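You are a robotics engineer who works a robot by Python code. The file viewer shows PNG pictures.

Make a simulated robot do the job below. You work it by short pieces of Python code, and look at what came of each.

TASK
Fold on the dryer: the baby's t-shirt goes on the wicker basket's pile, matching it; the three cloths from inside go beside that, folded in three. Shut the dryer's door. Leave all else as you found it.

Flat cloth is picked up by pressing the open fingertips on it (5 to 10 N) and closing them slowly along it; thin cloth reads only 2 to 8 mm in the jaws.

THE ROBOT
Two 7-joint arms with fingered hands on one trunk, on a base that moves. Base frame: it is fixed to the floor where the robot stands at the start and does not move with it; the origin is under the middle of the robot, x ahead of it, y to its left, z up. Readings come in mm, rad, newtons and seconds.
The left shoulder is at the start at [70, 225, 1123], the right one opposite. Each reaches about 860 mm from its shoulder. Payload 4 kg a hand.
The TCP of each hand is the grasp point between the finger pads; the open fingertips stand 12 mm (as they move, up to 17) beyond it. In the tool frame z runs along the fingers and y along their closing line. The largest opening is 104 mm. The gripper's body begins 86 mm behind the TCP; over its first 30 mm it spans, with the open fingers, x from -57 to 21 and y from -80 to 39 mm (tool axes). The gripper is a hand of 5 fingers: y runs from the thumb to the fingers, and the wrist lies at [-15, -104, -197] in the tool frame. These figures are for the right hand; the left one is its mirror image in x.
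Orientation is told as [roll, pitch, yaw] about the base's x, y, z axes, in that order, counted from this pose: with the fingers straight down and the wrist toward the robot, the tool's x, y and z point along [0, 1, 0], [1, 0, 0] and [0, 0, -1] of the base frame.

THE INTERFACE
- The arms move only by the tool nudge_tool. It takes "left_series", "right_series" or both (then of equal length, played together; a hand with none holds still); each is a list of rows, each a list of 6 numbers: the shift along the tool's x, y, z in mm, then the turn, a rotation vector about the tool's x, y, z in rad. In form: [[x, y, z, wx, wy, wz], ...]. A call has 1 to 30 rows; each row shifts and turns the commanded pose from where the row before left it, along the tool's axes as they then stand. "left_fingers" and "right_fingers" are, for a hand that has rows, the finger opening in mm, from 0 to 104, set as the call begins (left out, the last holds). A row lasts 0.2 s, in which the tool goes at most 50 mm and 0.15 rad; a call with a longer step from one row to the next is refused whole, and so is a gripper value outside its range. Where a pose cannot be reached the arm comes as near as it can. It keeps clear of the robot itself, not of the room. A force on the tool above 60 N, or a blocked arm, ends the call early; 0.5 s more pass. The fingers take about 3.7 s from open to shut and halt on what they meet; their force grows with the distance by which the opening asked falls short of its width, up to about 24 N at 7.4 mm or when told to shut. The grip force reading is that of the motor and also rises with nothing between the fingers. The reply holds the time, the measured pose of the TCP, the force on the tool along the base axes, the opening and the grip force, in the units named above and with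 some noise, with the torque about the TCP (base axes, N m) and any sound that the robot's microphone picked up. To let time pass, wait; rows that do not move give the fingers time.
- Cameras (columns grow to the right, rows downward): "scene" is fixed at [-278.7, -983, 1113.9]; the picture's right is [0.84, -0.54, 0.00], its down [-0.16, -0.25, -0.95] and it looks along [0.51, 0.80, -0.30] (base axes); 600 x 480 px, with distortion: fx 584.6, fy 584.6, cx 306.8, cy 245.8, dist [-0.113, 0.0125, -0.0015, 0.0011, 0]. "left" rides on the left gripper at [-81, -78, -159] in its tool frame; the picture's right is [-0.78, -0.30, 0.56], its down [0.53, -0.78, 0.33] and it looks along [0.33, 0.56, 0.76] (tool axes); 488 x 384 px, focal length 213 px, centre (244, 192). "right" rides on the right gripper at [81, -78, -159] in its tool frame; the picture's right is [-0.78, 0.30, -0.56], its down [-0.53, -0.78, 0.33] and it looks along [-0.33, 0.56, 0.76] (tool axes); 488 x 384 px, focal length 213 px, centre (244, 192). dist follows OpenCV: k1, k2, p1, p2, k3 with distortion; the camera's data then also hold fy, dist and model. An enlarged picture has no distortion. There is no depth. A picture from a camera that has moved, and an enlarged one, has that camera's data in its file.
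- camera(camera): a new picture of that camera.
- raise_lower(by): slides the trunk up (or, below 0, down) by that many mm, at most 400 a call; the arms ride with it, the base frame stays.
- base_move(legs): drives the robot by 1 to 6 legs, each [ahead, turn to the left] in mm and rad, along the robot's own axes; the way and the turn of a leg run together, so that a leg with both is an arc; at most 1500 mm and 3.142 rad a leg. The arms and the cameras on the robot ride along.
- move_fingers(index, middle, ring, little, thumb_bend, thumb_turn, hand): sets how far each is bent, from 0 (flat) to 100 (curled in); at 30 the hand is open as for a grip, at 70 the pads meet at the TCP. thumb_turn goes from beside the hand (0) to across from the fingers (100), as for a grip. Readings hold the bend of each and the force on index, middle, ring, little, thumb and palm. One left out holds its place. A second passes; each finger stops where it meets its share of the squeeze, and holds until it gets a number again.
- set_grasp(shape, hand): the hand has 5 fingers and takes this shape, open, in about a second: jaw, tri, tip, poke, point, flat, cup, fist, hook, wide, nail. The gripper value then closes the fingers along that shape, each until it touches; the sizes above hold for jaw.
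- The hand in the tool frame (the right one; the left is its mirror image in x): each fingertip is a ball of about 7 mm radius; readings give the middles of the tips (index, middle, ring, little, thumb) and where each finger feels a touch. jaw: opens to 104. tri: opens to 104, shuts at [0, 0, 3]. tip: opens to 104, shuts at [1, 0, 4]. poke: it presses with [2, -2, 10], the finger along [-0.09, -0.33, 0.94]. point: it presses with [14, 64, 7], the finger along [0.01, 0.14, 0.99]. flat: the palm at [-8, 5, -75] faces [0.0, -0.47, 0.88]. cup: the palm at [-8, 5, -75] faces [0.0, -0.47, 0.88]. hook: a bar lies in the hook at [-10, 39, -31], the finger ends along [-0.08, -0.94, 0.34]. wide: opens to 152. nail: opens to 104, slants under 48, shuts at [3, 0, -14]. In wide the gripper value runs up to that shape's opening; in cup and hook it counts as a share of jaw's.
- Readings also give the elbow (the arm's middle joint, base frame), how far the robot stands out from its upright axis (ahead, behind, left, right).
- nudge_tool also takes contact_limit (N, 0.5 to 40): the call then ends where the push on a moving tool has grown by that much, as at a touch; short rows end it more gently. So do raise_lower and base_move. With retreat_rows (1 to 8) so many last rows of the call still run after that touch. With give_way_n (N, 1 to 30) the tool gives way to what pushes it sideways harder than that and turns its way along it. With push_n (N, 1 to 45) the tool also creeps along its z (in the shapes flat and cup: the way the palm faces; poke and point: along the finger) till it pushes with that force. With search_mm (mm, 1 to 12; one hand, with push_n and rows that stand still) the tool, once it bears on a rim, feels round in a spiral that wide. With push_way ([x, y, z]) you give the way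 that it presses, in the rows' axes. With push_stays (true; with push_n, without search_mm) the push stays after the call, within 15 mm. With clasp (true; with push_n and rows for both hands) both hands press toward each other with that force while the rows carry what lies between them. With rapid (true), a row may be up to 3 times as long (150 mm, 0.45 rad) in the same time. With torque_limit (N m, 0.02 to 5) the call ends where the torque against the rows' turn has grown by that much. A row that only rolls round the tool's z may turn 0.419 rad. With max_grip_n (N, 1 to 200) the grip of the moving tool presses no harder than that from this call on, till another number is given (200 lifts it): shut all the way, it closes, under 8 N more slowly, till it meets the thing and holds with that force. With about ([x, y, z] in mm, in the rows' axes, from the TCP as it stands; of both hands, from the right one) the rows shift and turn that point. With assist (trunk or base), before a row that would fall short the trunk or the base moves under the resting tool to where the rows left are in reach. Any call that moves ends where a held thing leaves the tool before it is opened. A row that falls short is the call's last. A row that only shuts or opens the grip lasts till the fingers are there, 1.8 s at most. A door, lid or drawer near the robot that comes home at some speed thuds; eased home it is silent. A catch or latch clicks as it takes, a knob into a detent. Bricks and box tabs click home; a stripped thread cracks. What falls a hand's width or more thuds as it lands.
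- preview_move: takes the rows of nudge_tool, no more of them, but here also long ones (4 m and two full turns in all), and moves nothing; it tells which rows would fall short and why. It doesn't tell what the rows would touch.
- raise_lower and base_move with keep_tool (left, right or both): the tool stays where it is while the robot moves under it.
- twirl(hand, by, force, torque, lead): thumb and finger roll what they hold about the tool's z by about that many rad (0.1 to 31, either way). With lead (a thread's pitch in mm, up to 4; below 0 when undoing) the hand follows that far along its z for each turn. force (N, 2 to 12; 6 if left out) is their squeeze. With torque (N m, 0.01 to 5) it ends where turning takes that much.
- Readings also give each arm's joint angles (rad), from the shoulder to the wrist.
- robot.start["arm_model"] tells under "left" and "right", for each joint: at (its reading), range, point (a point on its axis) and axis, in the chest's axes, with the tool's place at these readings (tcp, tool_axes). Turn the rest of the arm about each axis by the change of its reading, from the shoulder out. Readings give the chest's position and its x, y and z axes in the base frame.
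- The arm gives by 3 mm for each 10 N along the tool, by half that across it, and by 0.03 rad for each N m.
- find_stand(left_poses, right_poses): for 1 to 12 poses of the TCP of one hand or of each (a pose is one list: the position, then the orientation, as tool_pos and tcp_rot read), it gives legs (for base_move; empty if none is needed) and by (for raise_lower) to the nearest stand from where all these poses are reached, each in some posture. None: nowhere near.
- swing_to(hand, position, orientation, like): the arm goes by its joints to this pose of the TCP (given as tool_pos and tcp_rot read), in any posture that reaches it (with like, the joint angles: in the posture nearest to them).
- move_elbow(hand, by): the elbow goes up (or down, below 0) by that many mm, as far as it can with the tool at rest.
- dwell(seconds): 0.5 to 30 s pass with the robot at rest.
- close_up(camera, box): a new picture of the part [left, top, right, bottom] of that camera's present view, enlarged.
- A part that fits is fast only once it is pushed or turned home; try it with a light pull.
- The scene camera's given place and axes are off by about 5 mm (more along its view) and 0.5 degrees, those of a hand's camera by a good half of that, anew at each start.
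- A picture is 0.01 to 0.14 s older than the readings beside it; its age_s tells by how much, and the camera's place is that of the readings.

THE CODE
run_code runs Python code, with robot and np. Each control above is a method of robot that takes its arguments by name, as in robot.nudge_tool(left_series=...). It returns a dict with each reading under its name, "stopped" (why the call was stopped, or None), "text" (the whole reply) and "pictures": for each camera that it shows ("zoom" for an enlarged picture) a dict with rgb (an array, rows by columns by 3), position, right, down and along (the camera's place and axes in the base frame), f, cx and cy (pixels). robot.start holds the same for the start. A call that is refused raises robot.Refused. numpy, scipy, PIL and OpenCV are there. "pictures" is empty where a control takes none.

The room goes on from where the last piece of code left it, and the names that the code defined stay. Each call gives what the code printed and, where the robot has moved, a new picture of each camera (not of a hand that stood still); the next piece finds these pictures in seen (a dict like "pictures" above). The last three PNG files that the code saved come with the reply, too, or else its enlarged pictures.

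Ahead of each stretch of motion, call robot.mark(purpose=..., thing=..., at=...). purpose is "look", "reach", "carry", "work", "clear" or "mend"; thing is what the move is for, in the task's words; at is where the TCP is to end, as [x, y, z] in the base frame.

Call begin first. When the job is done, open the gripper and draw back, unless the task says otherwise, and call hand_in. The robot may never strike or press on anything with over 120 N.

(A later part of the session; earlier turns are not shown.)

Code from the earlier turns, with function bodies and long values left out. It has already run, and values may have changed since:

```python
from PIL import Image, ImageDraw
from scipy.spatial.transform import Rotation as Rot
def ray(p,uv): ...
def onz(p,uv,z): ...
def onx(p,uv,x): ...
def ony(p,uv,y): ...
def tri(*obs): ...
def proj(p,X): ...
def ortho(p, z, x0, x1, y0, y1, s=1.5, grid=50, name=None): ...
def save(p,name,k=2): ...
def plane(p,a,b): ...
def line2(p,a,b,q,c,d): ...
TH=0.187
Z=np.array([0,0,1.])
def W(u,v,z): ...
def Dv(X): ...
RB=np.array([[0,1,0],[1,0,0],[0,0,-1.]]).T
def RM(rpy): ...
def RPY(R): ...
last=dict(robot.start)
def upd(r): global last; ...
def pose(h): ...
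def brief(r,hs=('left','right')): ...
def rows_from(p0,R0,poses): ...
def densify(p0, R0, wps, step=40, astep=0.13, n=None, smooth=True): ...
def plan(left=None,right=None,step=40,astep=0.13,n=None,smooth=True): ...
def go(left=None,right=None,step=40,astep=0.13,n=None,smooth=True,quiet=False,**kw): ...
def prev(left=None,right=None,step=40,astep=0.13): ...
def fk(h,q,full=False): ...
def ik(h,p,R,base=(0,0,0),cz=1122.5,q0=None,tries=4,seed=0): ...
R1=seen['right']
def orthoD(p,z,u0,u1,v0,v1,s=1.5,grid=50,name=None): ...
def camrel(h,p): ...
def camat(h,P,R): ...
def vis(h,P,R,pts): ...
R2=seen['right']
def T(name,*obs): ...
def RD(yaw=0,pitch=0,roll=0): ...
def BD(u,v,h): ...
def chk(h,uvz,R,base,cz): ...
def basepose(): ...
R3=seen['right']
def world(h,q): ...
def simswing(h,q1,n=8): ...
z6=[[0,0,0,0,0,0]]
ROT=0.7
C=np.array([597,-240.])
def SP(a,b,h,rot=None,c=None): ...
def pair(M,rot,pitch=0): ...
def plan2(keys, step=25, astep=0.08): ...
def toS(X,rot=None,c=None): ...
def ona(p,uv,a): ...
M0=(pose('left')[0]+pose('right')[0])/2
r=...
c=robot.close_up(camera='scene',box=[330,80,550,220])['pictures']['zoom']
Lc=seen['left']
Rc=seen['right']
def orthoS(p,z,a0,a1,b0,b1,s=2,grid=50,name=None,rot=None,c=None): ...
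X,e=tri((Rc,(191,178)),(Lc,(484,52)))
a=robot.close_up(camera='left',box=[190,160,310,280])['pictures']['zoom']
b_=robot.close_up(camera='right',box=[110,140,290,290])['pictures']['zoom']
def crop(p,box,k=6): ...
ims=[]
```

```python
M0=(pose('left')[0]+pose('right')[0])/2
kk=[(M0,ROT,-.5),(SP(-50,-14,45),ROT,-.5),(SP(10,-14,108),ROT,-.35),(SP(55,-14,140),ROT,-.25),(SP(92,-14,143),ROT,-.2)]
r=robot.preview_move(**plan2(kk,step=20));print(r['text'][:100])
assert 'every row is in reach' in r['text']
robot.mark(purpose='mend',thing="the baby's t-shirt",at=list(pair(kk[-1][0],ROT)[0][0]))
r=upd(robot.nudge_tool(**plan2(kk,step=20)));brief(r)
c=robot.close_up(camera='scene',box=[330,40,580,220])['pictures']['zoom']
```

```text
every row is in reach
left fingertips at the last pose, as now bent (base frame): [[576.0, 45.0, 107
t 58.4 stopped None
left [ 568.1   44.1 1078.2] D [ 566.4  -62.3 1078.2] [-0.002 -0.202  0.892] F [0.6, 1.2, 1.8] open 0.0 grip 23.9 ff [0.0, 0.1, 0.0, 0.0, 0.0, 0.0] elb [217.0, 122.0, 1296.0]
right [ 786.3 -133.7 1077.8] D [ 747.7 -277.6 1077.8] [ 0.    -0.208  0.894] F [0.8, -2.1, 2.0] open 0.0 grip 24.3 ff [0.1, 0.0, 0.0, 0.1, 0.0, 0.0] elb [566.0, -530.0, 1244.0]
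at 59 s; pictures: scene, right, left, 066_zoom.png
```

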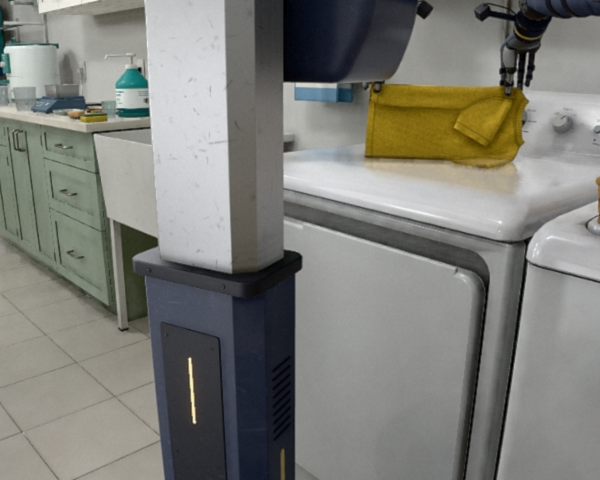

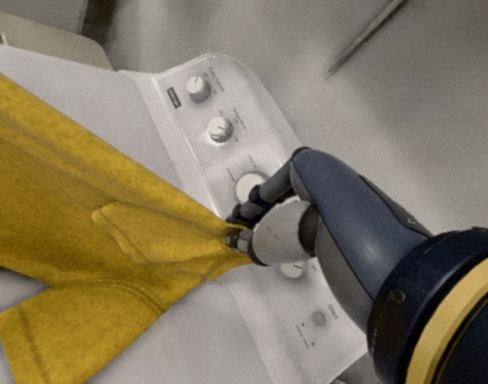

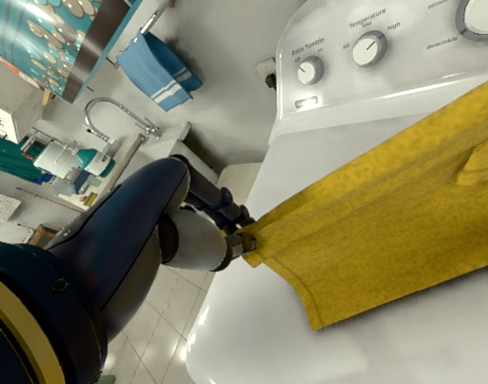

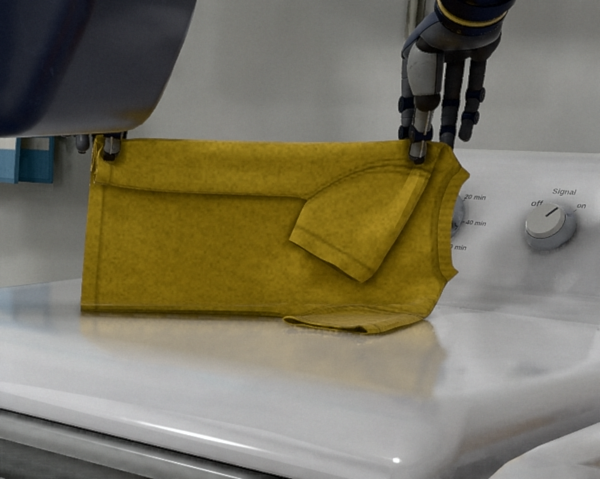

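```python
Lc=seen['left'];Rc=seen['right']
print('hem corner',toS(onz(Lc,(315,331),926)),'armpit',toS(onz(Rc,(50,287),926)),'sleeve low',toS(onz(Rc,(0,311),926)))
M0=(pose('left')[0]+pose('right')[0])/2
robot.mark(purpose='mend',thing="the baby's t-shirt",at=list(pair(SP(-80,-14,10),ROT)[0][0]))
r=upd(robot.nudge_tool(**plan2([(M0,ROT,-.2),(SP(48,-14,126),ROT,-.35),(SP(2,-14,88),ROT,-.45),(SP(-22,-14,66),ROT,-.5)],step=16)));brief(r)
c=robot.close_up(camera='scene',box=[330,60,550,220])['pictures']['zoom']
```

```text
hem corner [  29.758 -180.933    3.   ] armpit [28.761 18.518  3.   ] sleeve low [ 0.901 -0.162  3.   ]
t 60.8 stopped None
left [497.3 -44.5 999.5] D [ 480.4 -136.2  999.5] [ 0.007 -0.499  0.88 ] F [0.3, 0.7, 3.0] open 0.0 grip 23.9 ff [0.0, 0.0, 0.0, 0.0, 0.1, 0.0] elb [253.0, 86.0, 1237.0]
right [ 715.5 -222.2 1000.6] D [ 661.7 -351.3 1000.6] [ 0.003 -0.496  0.883] F [1.8, -2.6, 0.4] open 0.0 grip 23.8 ff [0.0, 0.0, 0.1, 0.1, 0.1, 0.0] elb [515.0, -668.0, 1166.0]
at 61 s; pictures: scene, right, left, 069_zoom.png
```

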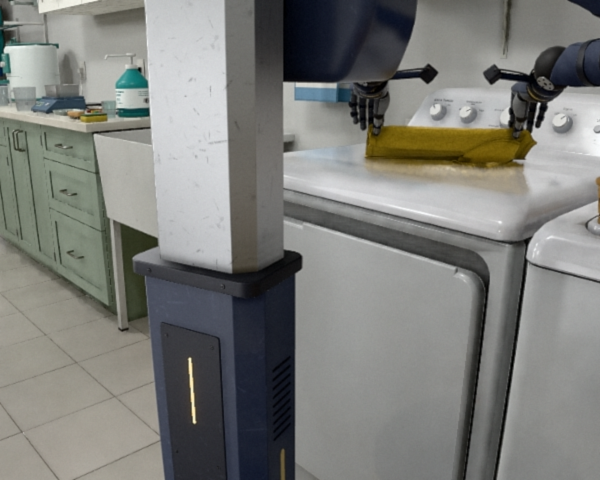

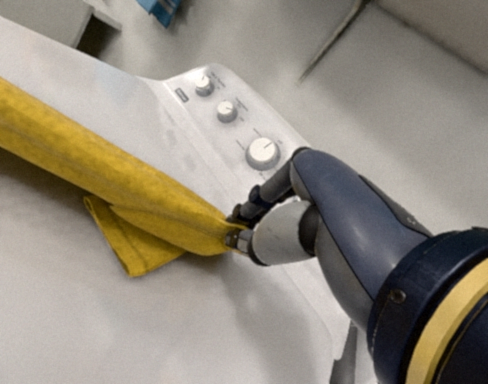

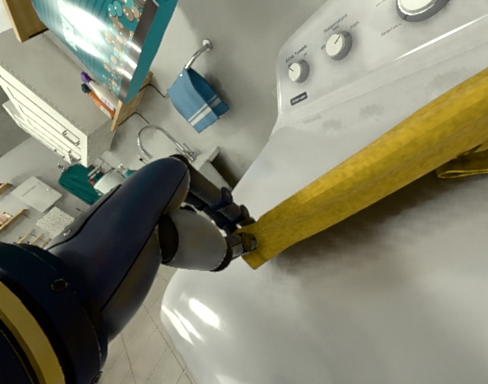

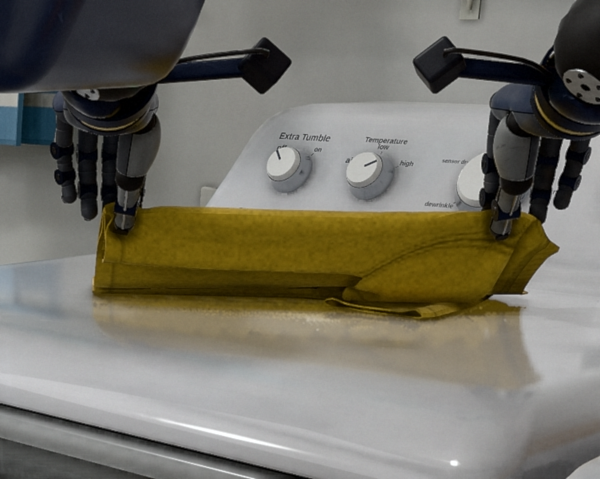

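```python
Lc=seen['left'];Rc=seen['right']
print('sleeve tip',toS(onz(Rc,(131,277),925)),'sleeve low',toS(onz(Rc,(83,198),927)),toS(onz(Lc,(436,174),927)))
X,e=tri((Rc,(83,198)),(Lc,(436,174)));print(toS(X),e)
X,e=tri((Rc,(131,277)),(c,(419,319)));print(toS(X),e)
print('hem corner',toS(ona(c,(93,292),25)))
a=robot.close_up(camera='scene',box=[350,110,450,190]);a=robot.close_up(camera='scene',box=[445,110,545,190])
```

```text
sleeve tip [-52.066  69.979   2.   ] sleeve low [-1.534 -0.991  4.   ] [3.78  3.793 4.   ]
[-5.291  0.351 10.671] [1.8, 1.8]
[-46.305  67.77   -6.087] [3.3, 3.3]
hem corner [  25.    -182.472   -0.715]
at 61 s; pictures: 071_zoom.png, 072_zoom.png
```

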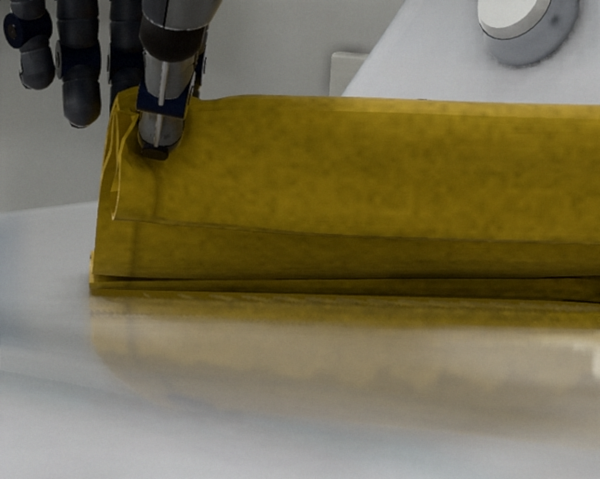

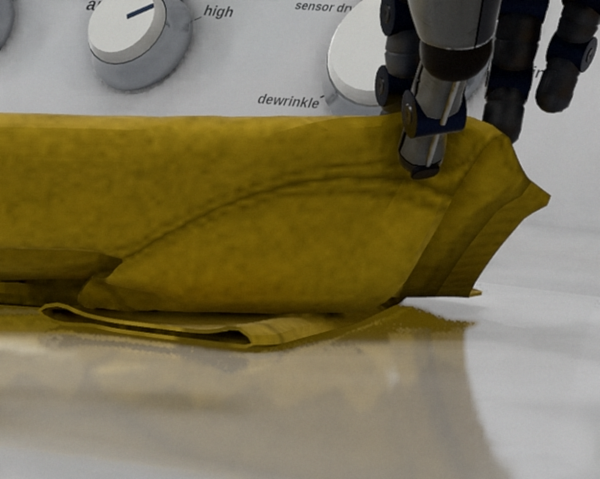

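```python
M0=(pose('left')[0]+pose('right')[0])/2
r=upd(robot.nudge_tool(**plan2([(M0,ROT,-.5),(SP(-37,-14,36),ROT,-.5),(SP(-56,-14,20),ROT,-.5),(SP(-70,-14,10),ROT,-.5)],step=12)));brief(r)
c=robot.close_up(camera='scene',box=[345,100,545,200])['pictures']['zoom']
Lc=robot.camera(camera='left')['pictures']['left'];Rc=robot.camera(camera='right')['pictures']['right']
Image.fromarray(np.vstack([orthoS(Lc,936,-150,150,-230,230),orthoS(Rc,936,-150,150,-230,230)])).save('a.png');save(c,'b.png',1.5)
```

```text
t 63.1 stopped None
left [466.8 -80.6 944.4] D [ 443.7 -166.   944.4] [-0.002 -0.504  0.888] F [0.7, 0.5, 2.6] open 0.0 grip 24.3 ff [0.1, 0.0, 0.1, 0.1, 0.0, 0.0] elb [263.0, 60.0, 1190.0]
right [ 685.7 -258.9  944.2] D [ 625.6 -381.9  944.2] [-0.003 -0.504  0.888] F [0.2, -0.3, 2.5] open 0.0 grip 23.8 ff [0.1, 0.0, 0.0, 0.0, 0.1, 0.1] elb [482.0, -700.0, 1135.0]
at 63 s; pictures: scene, right, left, a.png, b.png
```

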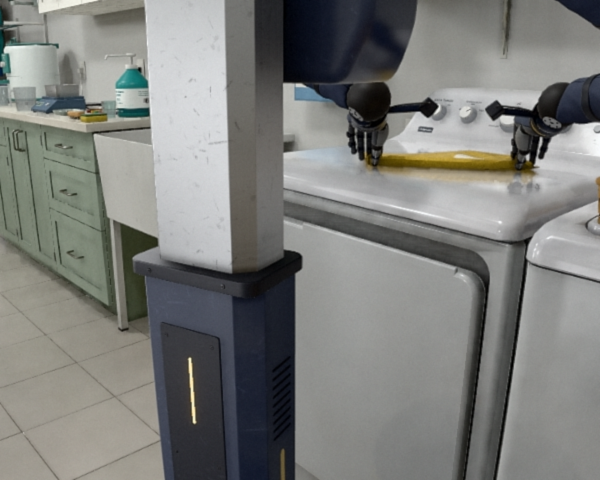

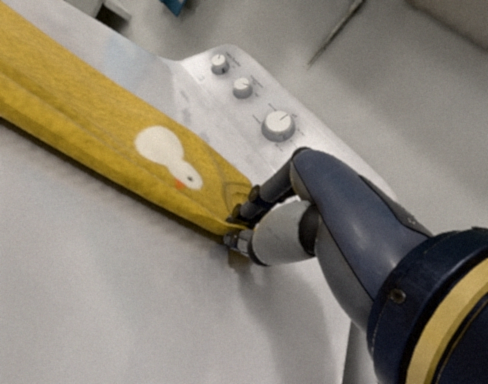

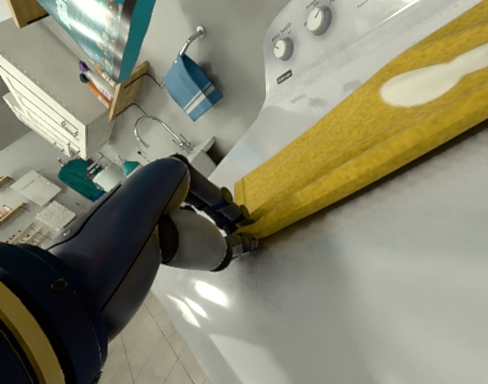

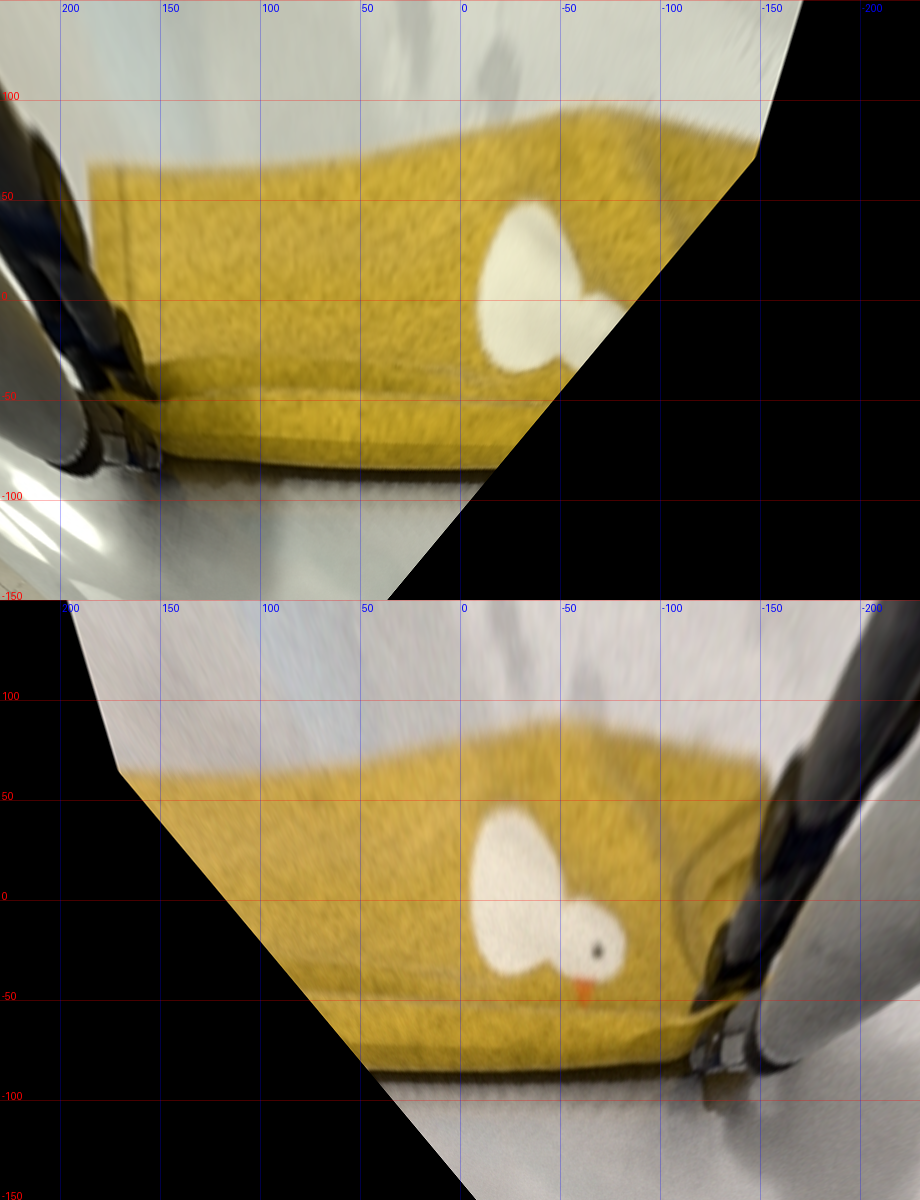

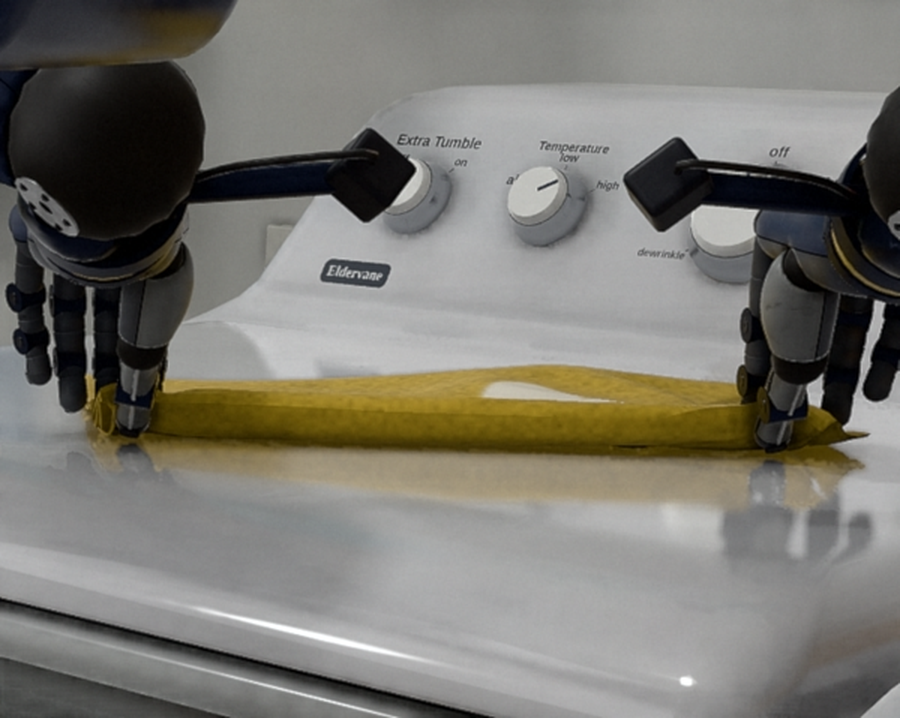

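```python
def RH(h,yaw,pitch=0,out=0,toe=0):
    # yaw in the dryer's frame; out: wrist leans to the hand's own side; toe: fingers turned inward
    s=1 if h=='right' else -1
    return Rot.from_euler('z',yaw+TH+s*toe).as_matrix()@Rot.from_euler('y',pitch).as_matrix()@Rot.from_euler('x',s*out).as_matrix()@RB
print(RH('right',-TH,0,.4)@[0,0,-1], RH('left',-TH,0,.4)@[0,0,-1])
bp=basepose();print(bp)
for hd in (0.327,0,-0.3,-0.6):
    b=BD(bp[0],bp[1],hd);print('heading',hd)
    chk('left',Dv(SP(52,-6,8)),RH('left',ROT-np.pi/2,0,.38,.1),b,1282);chk('right',Dv(SP(-60,-6,8)),RH('right',ROT-np.pi/2,0,.38,.1),b,1282)
print('place')
for bu,bv,hd in ((bp[0],bp[1],-.6),(bp[0],bp[1],-.8)):
    b=BD(bu,bv,hd);print(bu,bv,hd)
    for u,z,p in ((530,1150,0),(345,985,-.3)):
        chk('left',(u,-744,z),RH('left',0,p,.38,.1),b,1282);chk('right',(u,-856,z),RH('right',0,p,.38,.1),b,1282)
```

```text
[ 0.    -0.389  0.921] [0.    0.389 0.921]
[  -2.602 -377.904    0.327]
heading 0.327
left [ 633. -202.  942.] err 30.1 margin 0.09 q [ 1.29 -0.15 -1.12  0.13  1.8  -1.3  -1.07] elbow [ 310. -106. 1202.]
right [ 547. -274.  942.] err 0.0 margin 0.23 q [ 0.37 -0.08 -0.57  1.75 -0.56 -1.78  1.6 ] elbow [ 251. -491.  982.]
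heading 0
left [ 633. -202.  942.] err 0.0 margin 0.70 q [ 1.07  0.45 -0.91  0.78  1.68 -1.31 -0.76] elbow [ 339.  -23. 1146.]
right [ 547. -274.  942.] err 0.0 margin 0.26 q [ 0.92 -0.06 -1.32  1.43  0.13 -1.75  2.13] elbow [ 331. -562. 1087.]
heading -0.3
left [ 633. -202.  942.] err 0.0 margin 0.76 q [ 0.71  0.93 -0.64  1.19  1.75 -1.24 -0.63] elbow [ 347.   18. 1135.]
right [ 547. -274.  942.] err 7.4 margin 0.03 q [ 1.06 -0.37 -1.57  1.16  0.33 -1.52  2.15] elbow [ 289. -559. 1136.]
heading -0.6
left [ 633. -202.  942.] err 0.0 margin 0.80 q [ 0.5   1.54 -0.99  1.38 -0.64  0.85  2.21] elbow [ 387.   27. 1263.]
right [ 547. -274.  942.] err 86.2 margin 0.03 q [ 0.89 -0.37 -1.57  1.33  0.17 -1.34  1.98] elbow [ 199. -621. 1094.]
place
-2.60235055771621 -377.90442941512975 -0.6
left [ 530 -744 1150] err 0.0 margin 0.61 q [ 1.66  0.32 -1.56  1.54  0.95 -1.4   1.9 ] elbow [ 492. -342. 1312.]
right [ 530 -856 1150] err 0.0 margin 0.64 q [ 1.48  0.29 -1.03  0.67  1.65 -1.32 -0.27] elbow [ 150. -847. 1263.]
left [ 345 -744  985] err 0.0 margin 0.25 q [ 0.42 -0.15 -1.06  1.75 -0.65 -1.66  1.46] elbow [ 260. -367.  991.]
right [ 345 -856  985] err 0.0 margin 0.92 q [ 0.6   0.88 -0.64  1.6   1.73 -0.88 -0.45] elbow [ -99. -884. 1110.]
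-2.60235055771621 -377.90442941512975 -0.8
left [ 530 -744 1150] err 0.1 margin 0.31 q [ 1.35  0.55 -1.13  1.75  0.71 -1.7   1.78] elbow [ 519. -366. 1226.]
right [ 530 -856 1150] err 17.8 margin 0.09 q [ 1.64 -0.15 -1.6   0.13 -0.86  1.27  2.57] elbow [ 159. -768. 1305.]
left [ 345 -744  985] err 0.0 margin 0.30 q [ 0.26 -0.1  -0.84  1.91 -0.79 -1.65  1.36] elbow [ 240. -375.  970.]
right [ 345 -856  985] err 0.0 margin 0.95 q [ 0.76  0.55 -0.7   1.4   1.6  -1.04 -0.49] elbow [ -85. -848. 1084.]
at 63 s; pictures: none, as the robot has not moved
```

```python
PL,RL=pose('left');PR,RR=pose('right')
robot.mark(purpose='clear',thing="the baby's t-shirt",at=list(PL+RL@[0,0,-45]+Z*80))
def rel(P,R): return [(P+Z*1.5,R),(P+Z*3,R),(P+Z*4.5,R),(P+Z*6,R),(P+Z*7+R@[0,0,-4],R),(P+Z*8+R@[0,0,-12],R),(P+Z*10+R@[0,0,-26],R),(P+Z*20+R@[0,0,-42],R)]+[(P+Z*(20+22*k)+R@[0,0,-42-2*k],RD(ROT-.1*k,-.5+.08*k)) for k in (1,2,3,4)]
r=upd(robot.nudge_tool(left_series=rows_from(PL,RL,rel(PL,RL)),right_series=rows_from(PR,RR,rel(PR,RR)),left_fingers=30,right_fingers=30));brief(r)
c=robot.close_up(camera='scene',box=[345,100,545,200])['pictures']['zoom']
Lc=robot.camera(camera='left')['pictures']['left'];Rc=robot.camera(camera='right')['pictures']['right']
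Image.fromarray(np.vstack([orthoS(Lc,933,-150,150,-230,230),orthoS(Rc,933,-150,150,-230,230)])).save('a.png');save(c,'b.png',1.5)
```

```text
t 66.8 stopped None
left [ 452.1  -99.3 1095.4] D [ 425.8 -181.6 1095.4] [-0.005 -0.178  0.49 ] F [-0.3, 1.4, 2.0] open 31.5 grip 0.1 ff [0.0, 0.1, 0.0, 0.1, 0.0, 0.0] elb [201.0, 122.0, 1360.0]
right [ 670.6 -276.6 1095. ] D [ 607.5 -396.5 1095. ] [ 0.005 -0.18   0.487] F [-0.5, -0.7, 0.9] open 31.3 grip 0.0 ff [0.1, 0.0, 0.0, 0.1, 0.0, 0.0] elb [534.0, -659.0, 1211.0]
at 67 s; pictures: scene, right, left, a.png, b.png
```

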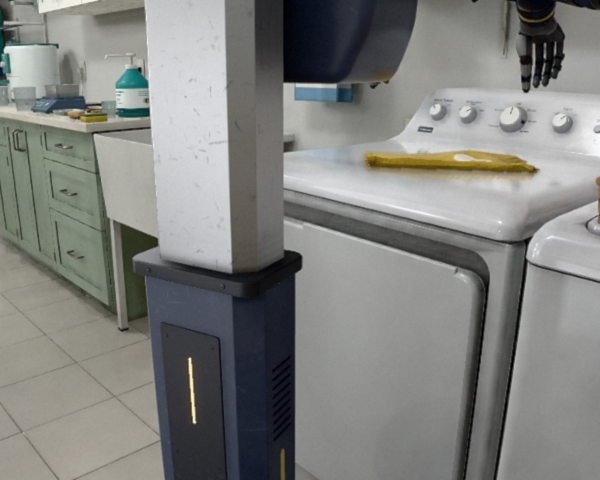

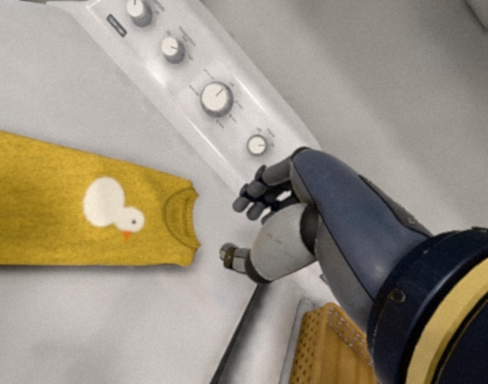

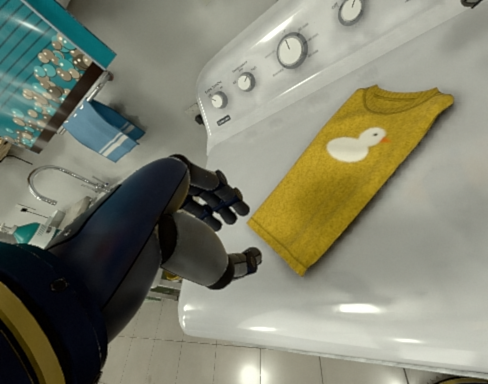

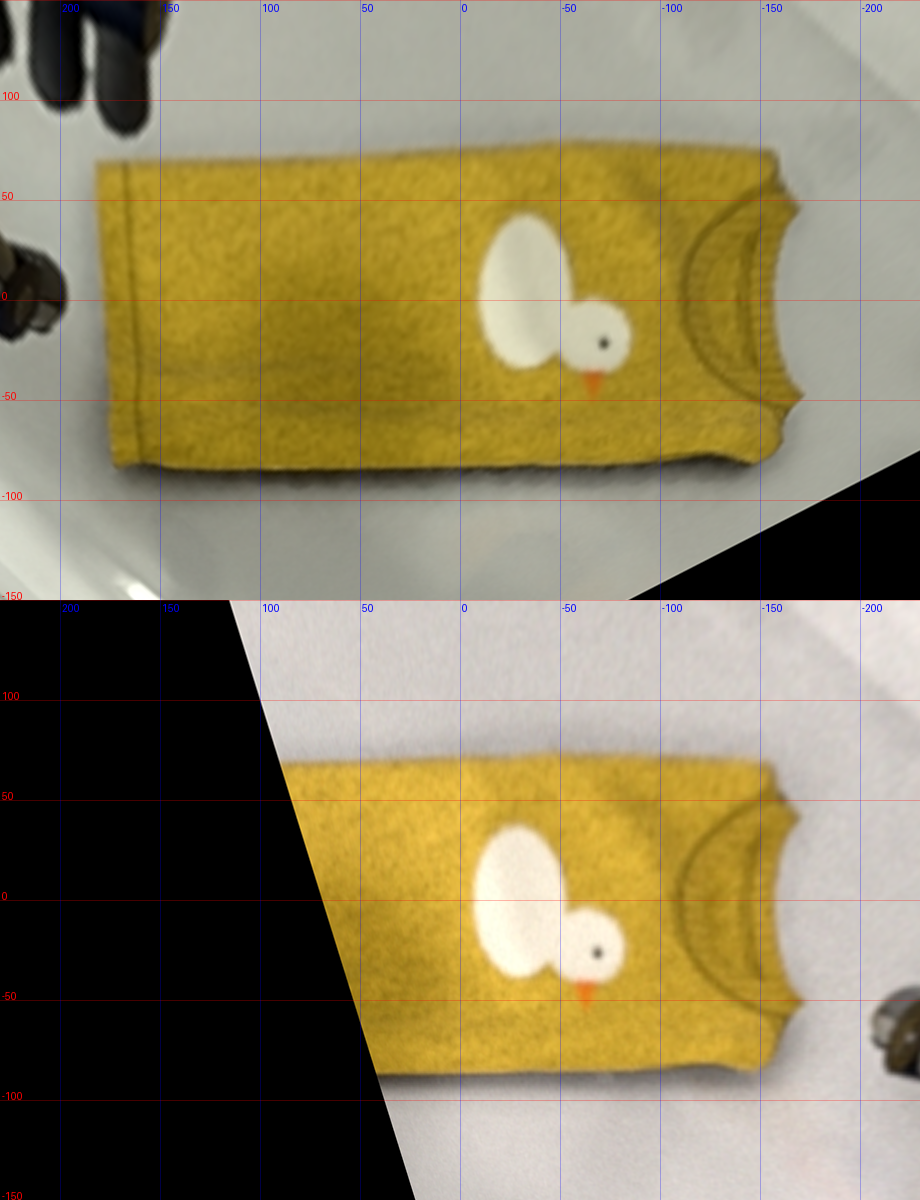

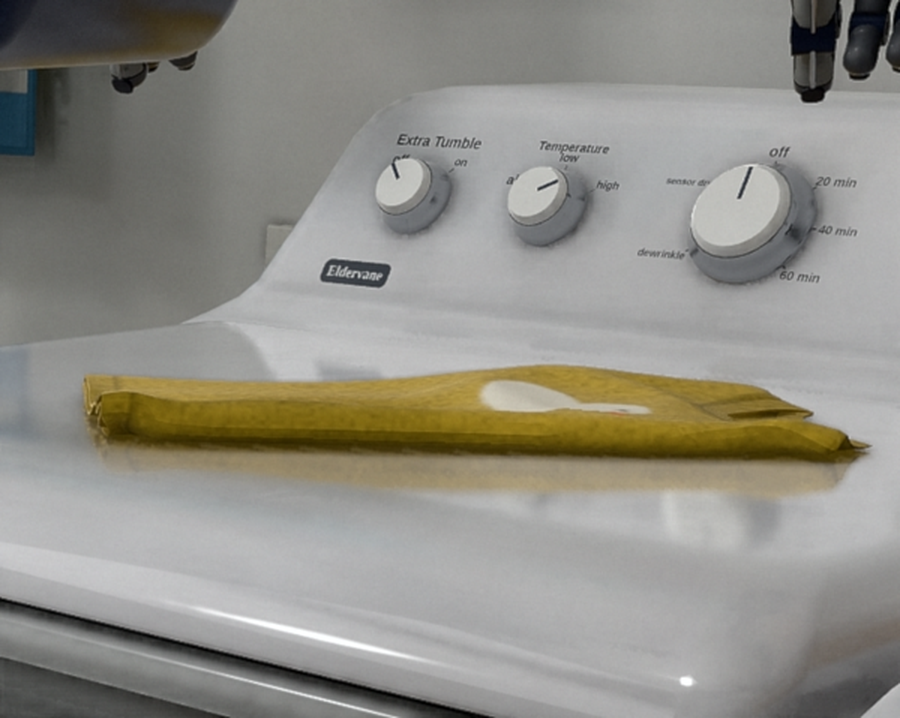

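```python
YM=ROT-np.pi/2
robot.mark(purpose='reach',thing="the baby's t-shirt",at=list(SP(50,-6,25)))
r=upd(robot.base_move(legs=[[0,-0.31]]));print(basepose())
r=upd(robot.set_grasp(shape='tip',hand='left'));r=upd(robot.set_grasp(shape='tip',hand='right'))
print(r['left_fingertips'],r['right_fingertips'],r['left_opening']);brief(r)
for out,toe in ((.3,.1),(.35,.1),(.4,.1),(.45,.1)):
    wl=[(SP(70,-20,110),RH('left',YM+.2,0,out,toe)),(SP(50,-6,30),RH('left',YM,0,out,toe))];wr=[(SP(-85,10,110),RH('right',YM+.2,0,out,toe)),(SP(-61,-6,30),RH('right',YM,0,out,toe))]
    r=robot.preview_move(**plan(left=wl,right=wr));print(out,toe,r['text'][:330].split('fingertips')[0])
```

```text
[  -3.343 -376.441    0.012]
[[-0.5, 59.1, 2.2], [9.2, -3.5, -47.4], [24.9, -8.3, -55.0], [36.6, -7.4, -62.0], [-0.1, -59.1, 2.1]] [[1.1, 57.8, 2.8], [-8.8, -3.8, -43.4], [-25.0, -8.3, -51.7], [-36.6, -7.8, -56.5], [0.8, -59.4, 1.4]] 98.7
t 70.2 stopped None
left [ 517.7 -233.5 1095.7] D [ 465.3 -325.7 1095.7] [-0.007 -0.178  0.173] F [-0.4, -0.3, 1.7] open 98.7 grip 0.1 ff [0.1, 0.0, 0.0, 0.1, 0.0, 0.0] elb [349.0, 55.0, 1359.0]
right [ 669.4 -471.  1095. ] D [ 570.2 -587.2 1095. ] [-0.003 -0.175  0.171] F [-1.3, -2.0, -0.2] open 97.5 grip 0.1 ff [0.1, 0.0, 0.0, 0.0, 0.0, 0.1] elb [421.0, -791.0, 1211.0]
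0.3 0.1 every row is in reach
left 
0.35 0.1 every row is in reach
left 
0.4 0.1 every row is in reach
left 
0.45 0.1 every row is in reach
left
at 70 s; pictures: scene, right, left
```

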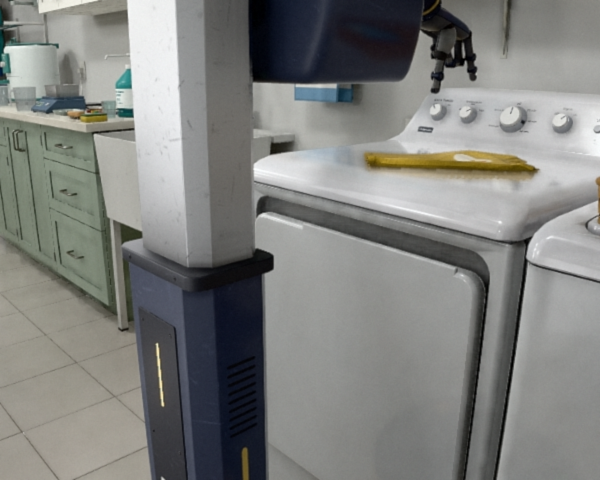

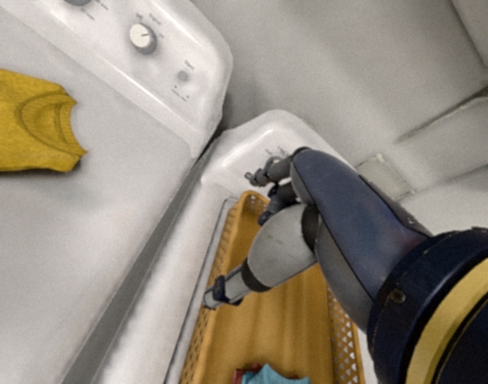

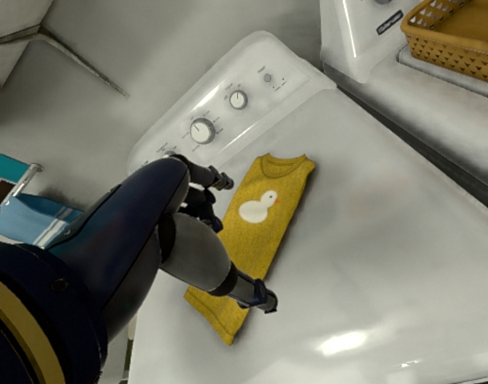

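```python
OUT,TOE=.38,.1
RLm=RH('left',YM,0,OUT,TOE);RRm=RH('right',YM,0,OUT,TOE)
wl=[(SP(85,-25,100),RH('left',YM+.15,0,OUT,TOE)),(SP(64,-6,48),RLm),(SP(54,-6,19),RLm)];wr=[(SP(-100,40,100),RH('right',YM+.15,0,OUT,TOE)),(SP(-75,-6,48),RRm),(SP(-65,-6,19),RRm)]
def gap(s):
    out=[];st={h:pose(h) for h in('left','right')}
    for a,b in zip(s['left_series'],s['right_series']):
        pts={}
        for h,row in(('left',a),('right',b)):
            P,R=st[h];P=P+R@row[:3];R=R@Rot.from_rotvec(row[3:]).as_matrix();st[h]=(P,R);m=1 if h=='right' else -1
            pts[h]=[(P+R@np.array([m*x,y,z]),rad) for x,y,z,rad in[(85,-85,-168,32),(40,-95,-185,18),(-15,-104,-197,48),(-15,-50,-130,45),(-15,0,-80,45),(0,45,-20,18),(0,-45,-20,18)]]
        out.append(min(np.linalg.norm(p-q)-r1-r2 for p,r1 in pts['left'] for q,r2 in pts['right']))
    return np.round(out)
s=plan(left=wl,right=wr,step=35);print(gap(s))
r=robot.preview_move(**s);print(r['text'][:200])
assert 'every row is in reach' in r['text'] and gap(s).min()>10
r=go(left=wl,right=wr,step=35,left_fingers=56,right_fingers=56);print(r['left_fingertips'],r['right_fingertips'],r['left_joint angles'],r['right_joint angles'])
c=robot.close_up(camera='scene',box=[345,20,565,200])['pictures']['zoom']
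```

```text
[ 69.  62.  58.  58.  62.  73.  89. 101.  84.  61.  39.]
every row is in reach
left fingertips at the last pose, as now bent (base frame): [[702.0, -122.0, 951.0], [676.0, -58.0, 993.0], [685.0, -43.0, 995.0], [694.0, -34.0, 997.0], [618.0, -38.0, 951.0]]
r
t 73.6 stopped None
left [660.1 -78.4 952.6] D [ 634.  -199.8  952.6] [-0.377  0.002 -0.785] F [-1.1, 1.0, 2.0] open 55.0 grip 0.1 ff [0.1, 0.0, 0.1, 0.0, 0.1, 0.0] elb [347.0, 60.0, 1212.0]
right [ 585.6 -171.3  953. ] D [ 543.5 -277.2  953. ] [ 0.379  0.002 -0.585] F [0.4, -2.0, 2.1] open 55.2 grip 0.1 ff [0.0, 0.0, 0.0, 0.0, 0.0, 0.0] elb [442.0, -496.0, 1101.0]
[[-0.5, 34.2, 4.0], [9.2, -3.5, -47.4], [25.0, -8.1, -55.7], [36.8, -8.5, -62.1], [-0.4, -35.9, 2.6]] [[0.2, 35.7, 4.1], [-9.2, -3.4, -46.9], [-25.0, -7.4, -54.6], [-36.5, -8.5, -61.5], [0.3, -36.0, 2.5]] [1.337, 0.51, -1.623, 0.775, 2.304, -1.103, -0.86] [0.977, -0.031, -1.365, 1.478, 0.211, -1.773, 2.178]
at 74 s; pictures: scene, right, left, 093_zoom.png
```

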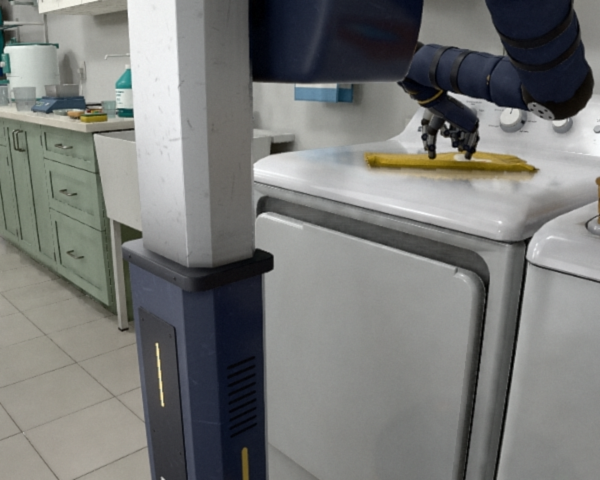

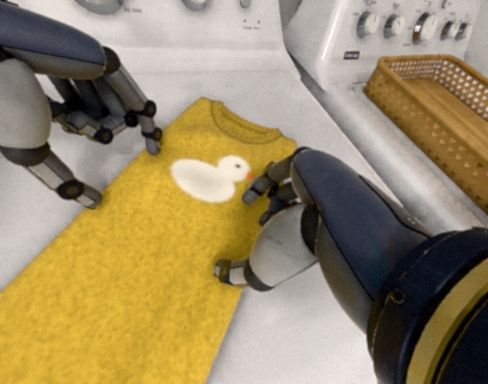

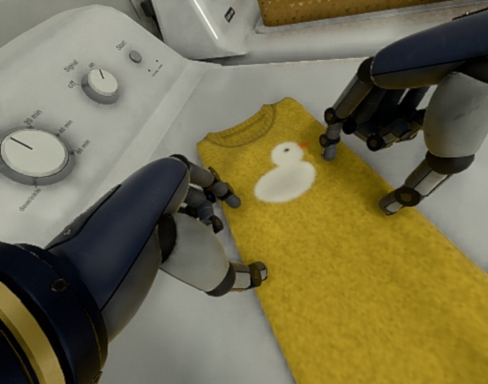

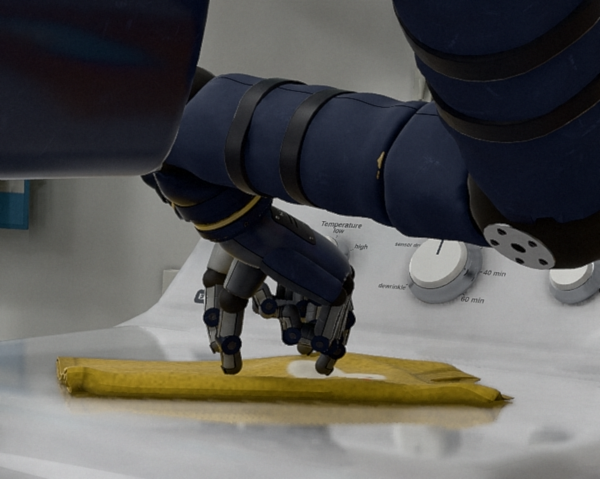

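```python
robot.mark(purpose='work',thing="the baby's t-shirt",at=list(SP(50,-6,6)))
r=upd(robot.nudge_tool(left_series=[[0,0,3,0,0,0]]*2+z6*12,right_series=[[0,0,3,0,0,0]]*2+z6*12,push_n=10));brief(r);print(r.get('left_mean force'),r.get('right_mean force'))
print(toS(pose('left')[0]),toS(pose('right')[0]))
```

```text
t 77.0 stopped None
left [654.5 -85.  938.6] D [ 627.3 -205.2  938.6] [-0.375  0.003 -0.784] F [1.3, 3.4, 10.4] open 56.5 grip 0.0 ff [0.0, 0.0, 0.0, 0.1, 0.0, 0.0] elb [346.0, 59.0, 1204.0]
right [ 589.4 -165.1  939.1] D [ 548.4 -271.8  939.1] [ 0.386  0.    -0.583] F [1.0, -3.8, 9.8] open 56.2 grip 0.1 ff [0.1, 0.0, 0.0, 0.0, 0.0, 0.0] elb [437.0, -490.0, 1097.0]
[0.33, 2.11, 6.68] [0.63, -2.38, 6.12]
[45.585 -7.107 15.6  ] [-57.633  -6.969  16.1  ]
at 77 s; pictures: scene, right, left
```

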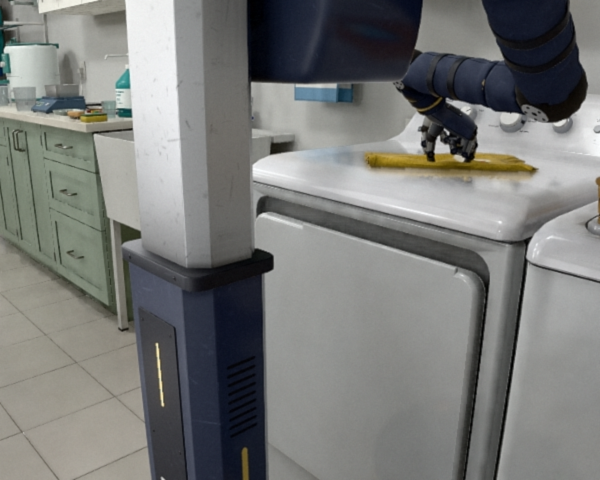

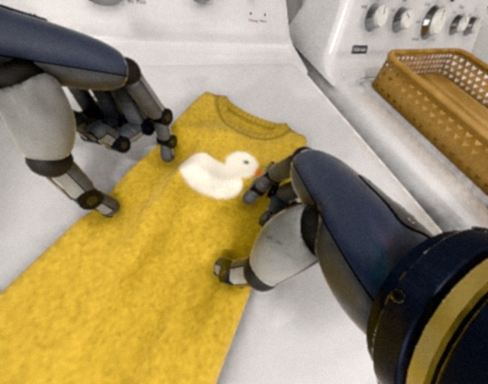

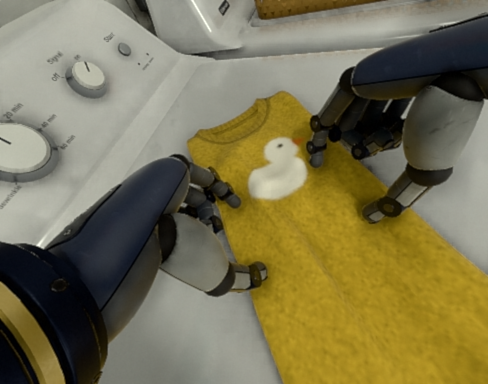

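```python
r=upd(robot.nudge_tool(left_series=z6*10,right_series=z6*10,push_n=10,left_fingers=0,right_fingers=0));brief(r)
print(r['left_fingertips'],r['right_fingertips'])
c=robot.close_up(camera='scene',box=[355,90,545,200])['pictures']['zoom']
a=robot.close_up(camera='left',box=[200,100,420,300])['pictures']['zoom'];b_=robot.close_up(camera='right',box=[70,100,290,300])['pictures']['zoom']
```

```text
t 82.0 stopped None
left [654.2 -85.6 937.8] D [ 626.9 -205.7  937.8] [-0.377  0.    -0.784] F [-0.5, 3.3, 9.8] open 0.0 grip 23.5 ff [0.0, 0.1, 0.1, 0.0, 0.1, 0.1] elb [345.0, 59.0, 1202.0]
right [ 589.  -164.4  938.6] D [ 548.2 -271.   938.6] [ 0.387  0.    -0.583] F [1.8, -1.1, 10.9] open 0.0 grip 23.9 ff [0.0, 0.0, 0.0, 0.0, 0.1, 0.1] elb [437.0, -490.0, 1096.0]
[[-2.6, 3.6, 4.9], [8.8, -2.6, -59.4], [25.1, -4.3, -66.0], [36.6, -6.8, -71.0], [-3.3, -15.6, 2.7]] [[1.6, 3.0, 4.4], [-7.8, -2.0, -57.7], [-24.2, -4.8, -66.1], [-37.2, -4.8, -71.2], [2.4, -12.8, 2.7]]
at 82 s; pictures: scene, right, left, 098_zoom.png, 099_zoom.png, 100_zoom.png
```

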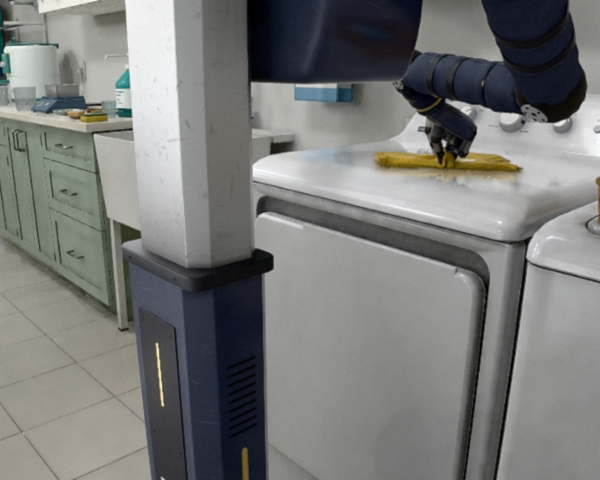

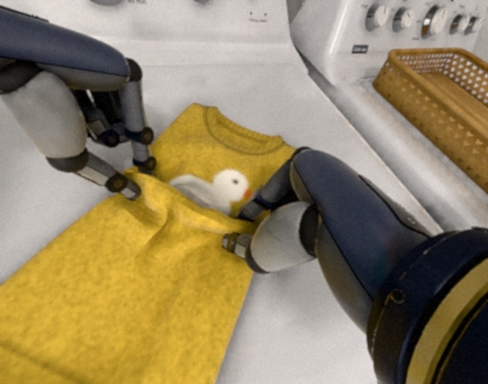

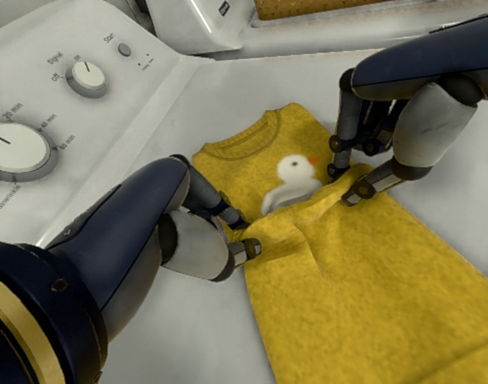

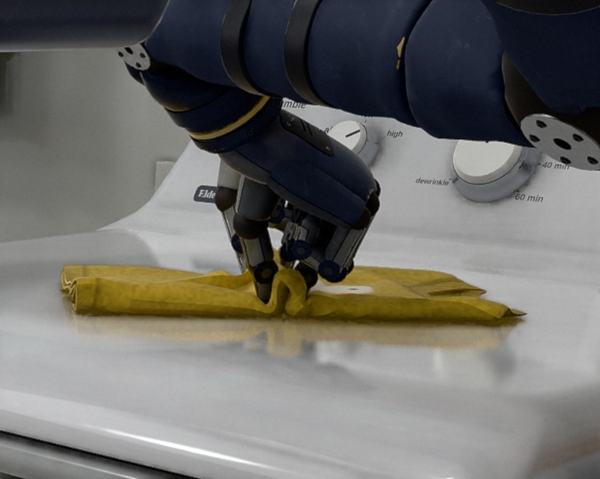

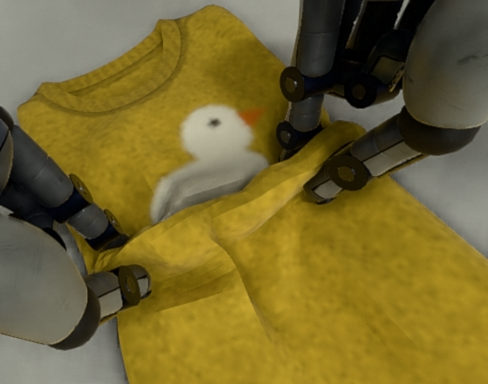

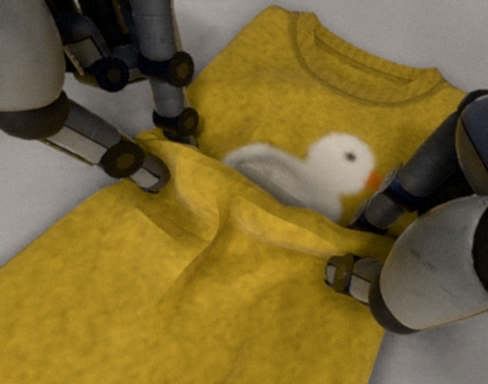

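```python
PL,_=pose('left');PR,_=pose('right');Aa=W(np.cos(ROT),np.sin(ROT),0)
robot.mark(purpose='work',thing="the baby's t-shirt",at=list(PL+Z*125))
r=go(left=[(PL+Z*25+Aa*2,RLm),(PL+Z*125+Aa*3,RLm)],right=[(PR+Z*25-Aa*2,RRm),(PR+Z*125-Aa*3,RRm)],step=16)
c=robot.close_up(camera='scene',box=[355,50,545,200])['pictures']['zoom']
```

```text
t 84.1 stopped None
left [ 655.7  -83.1 1057.3] D [ 628.8 -203.6 1057.3] [-0.384  0.    -0.782] F [-0.8, 1.2, 1.1] open 0.0 grip 24.2 ff [0.1, 0.1, 0.1, 0.0, 0.1, 0.0] elb [336.0, 85.0, 1263.0]
right [ 589.5 -166.7 1058.4] D [ 548.2 -273.4 1058.4] [ 0.372  0.002 -0.585] F [-0.2, -1.1, 0.3] open 0.0 grip 24.3 ff [0.0, 0.0, 0.1, 0.0, 0.0, 0.0] elb [484.0, -487.0, 1197.0]
at 84 s; pictures: scene, right, left, 103_zoom.png
```

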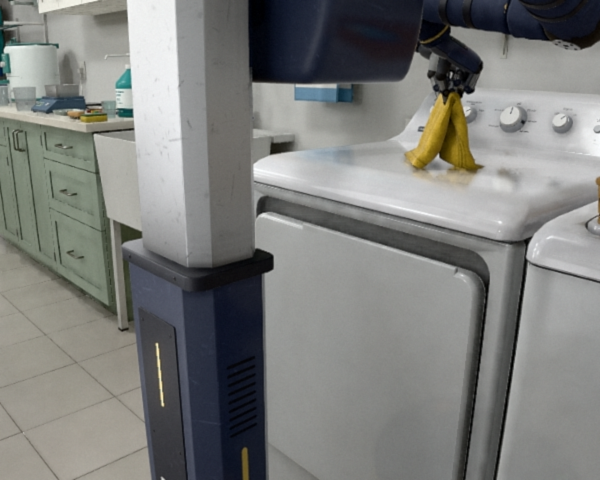

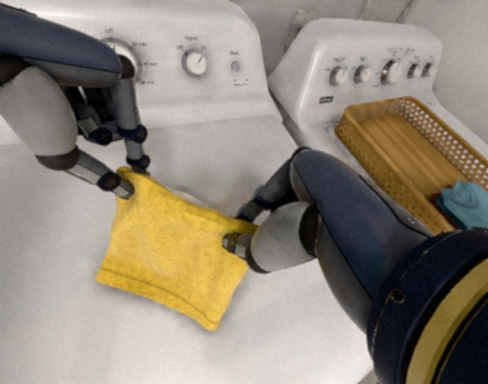

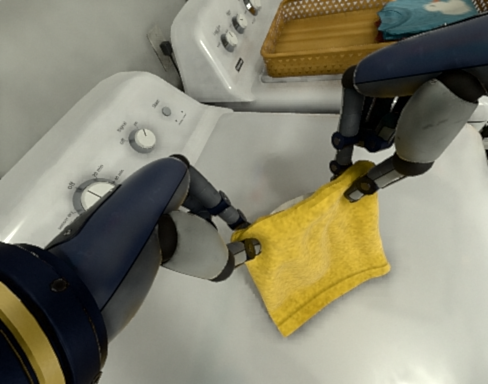

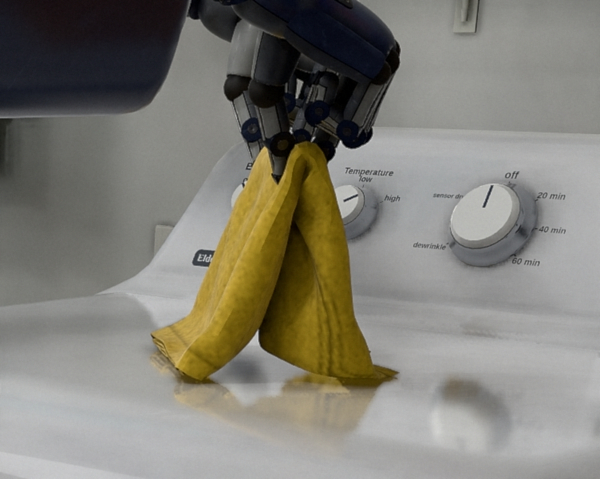

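```python
PL,_=pose('left');PR,_=pose('right')
robot.mark(purpose='work',thing="the baby's t-shirt",at=list(PL+Z*68))
r=go(left=[(PL+Z*68,RLm)],right=[(PR+Z*68,RRm)],step=14)
c=robot.close_up(camera='scene',box=[365,20,545,190])['pictures']['zoom']
print(last['left_joint angles'],last['right_joint angles'])
```

```text
t 86.2 stopped None
left [ 656.4  -83.3 1124.9] D [ 629.5 -203.9 1124.9] [-0.38   0.    -0.784] F [-2.0, 0.6, -0.1] open 0.0 grip 24.0 ff [0.0, 0.0, 0.0, 0.1, 0.1, 0.0] elb [335.0, 86.0, 1295.0]
right [ 589.2 -166.4 1126. ] D [ 548. -273. 1126.] [ 0.381  0.    -0.585] F [-1.0, -2.5, 0.6] open 0.0 grip 23.7 ff [0.0, 0.0, 0.0, 0.0, 0.1, 0.0] elb [496.0, -489.0, 1287.0]
[1.62, 0.606, -1.599, 0.974, 2.269, -1.258, -0.583] [1.583, -0.017, -1.517, 1.559, 0.866, -1.829, 2.368]
at 86 s; pictures: scene, right, left, 106_zoom.png
```

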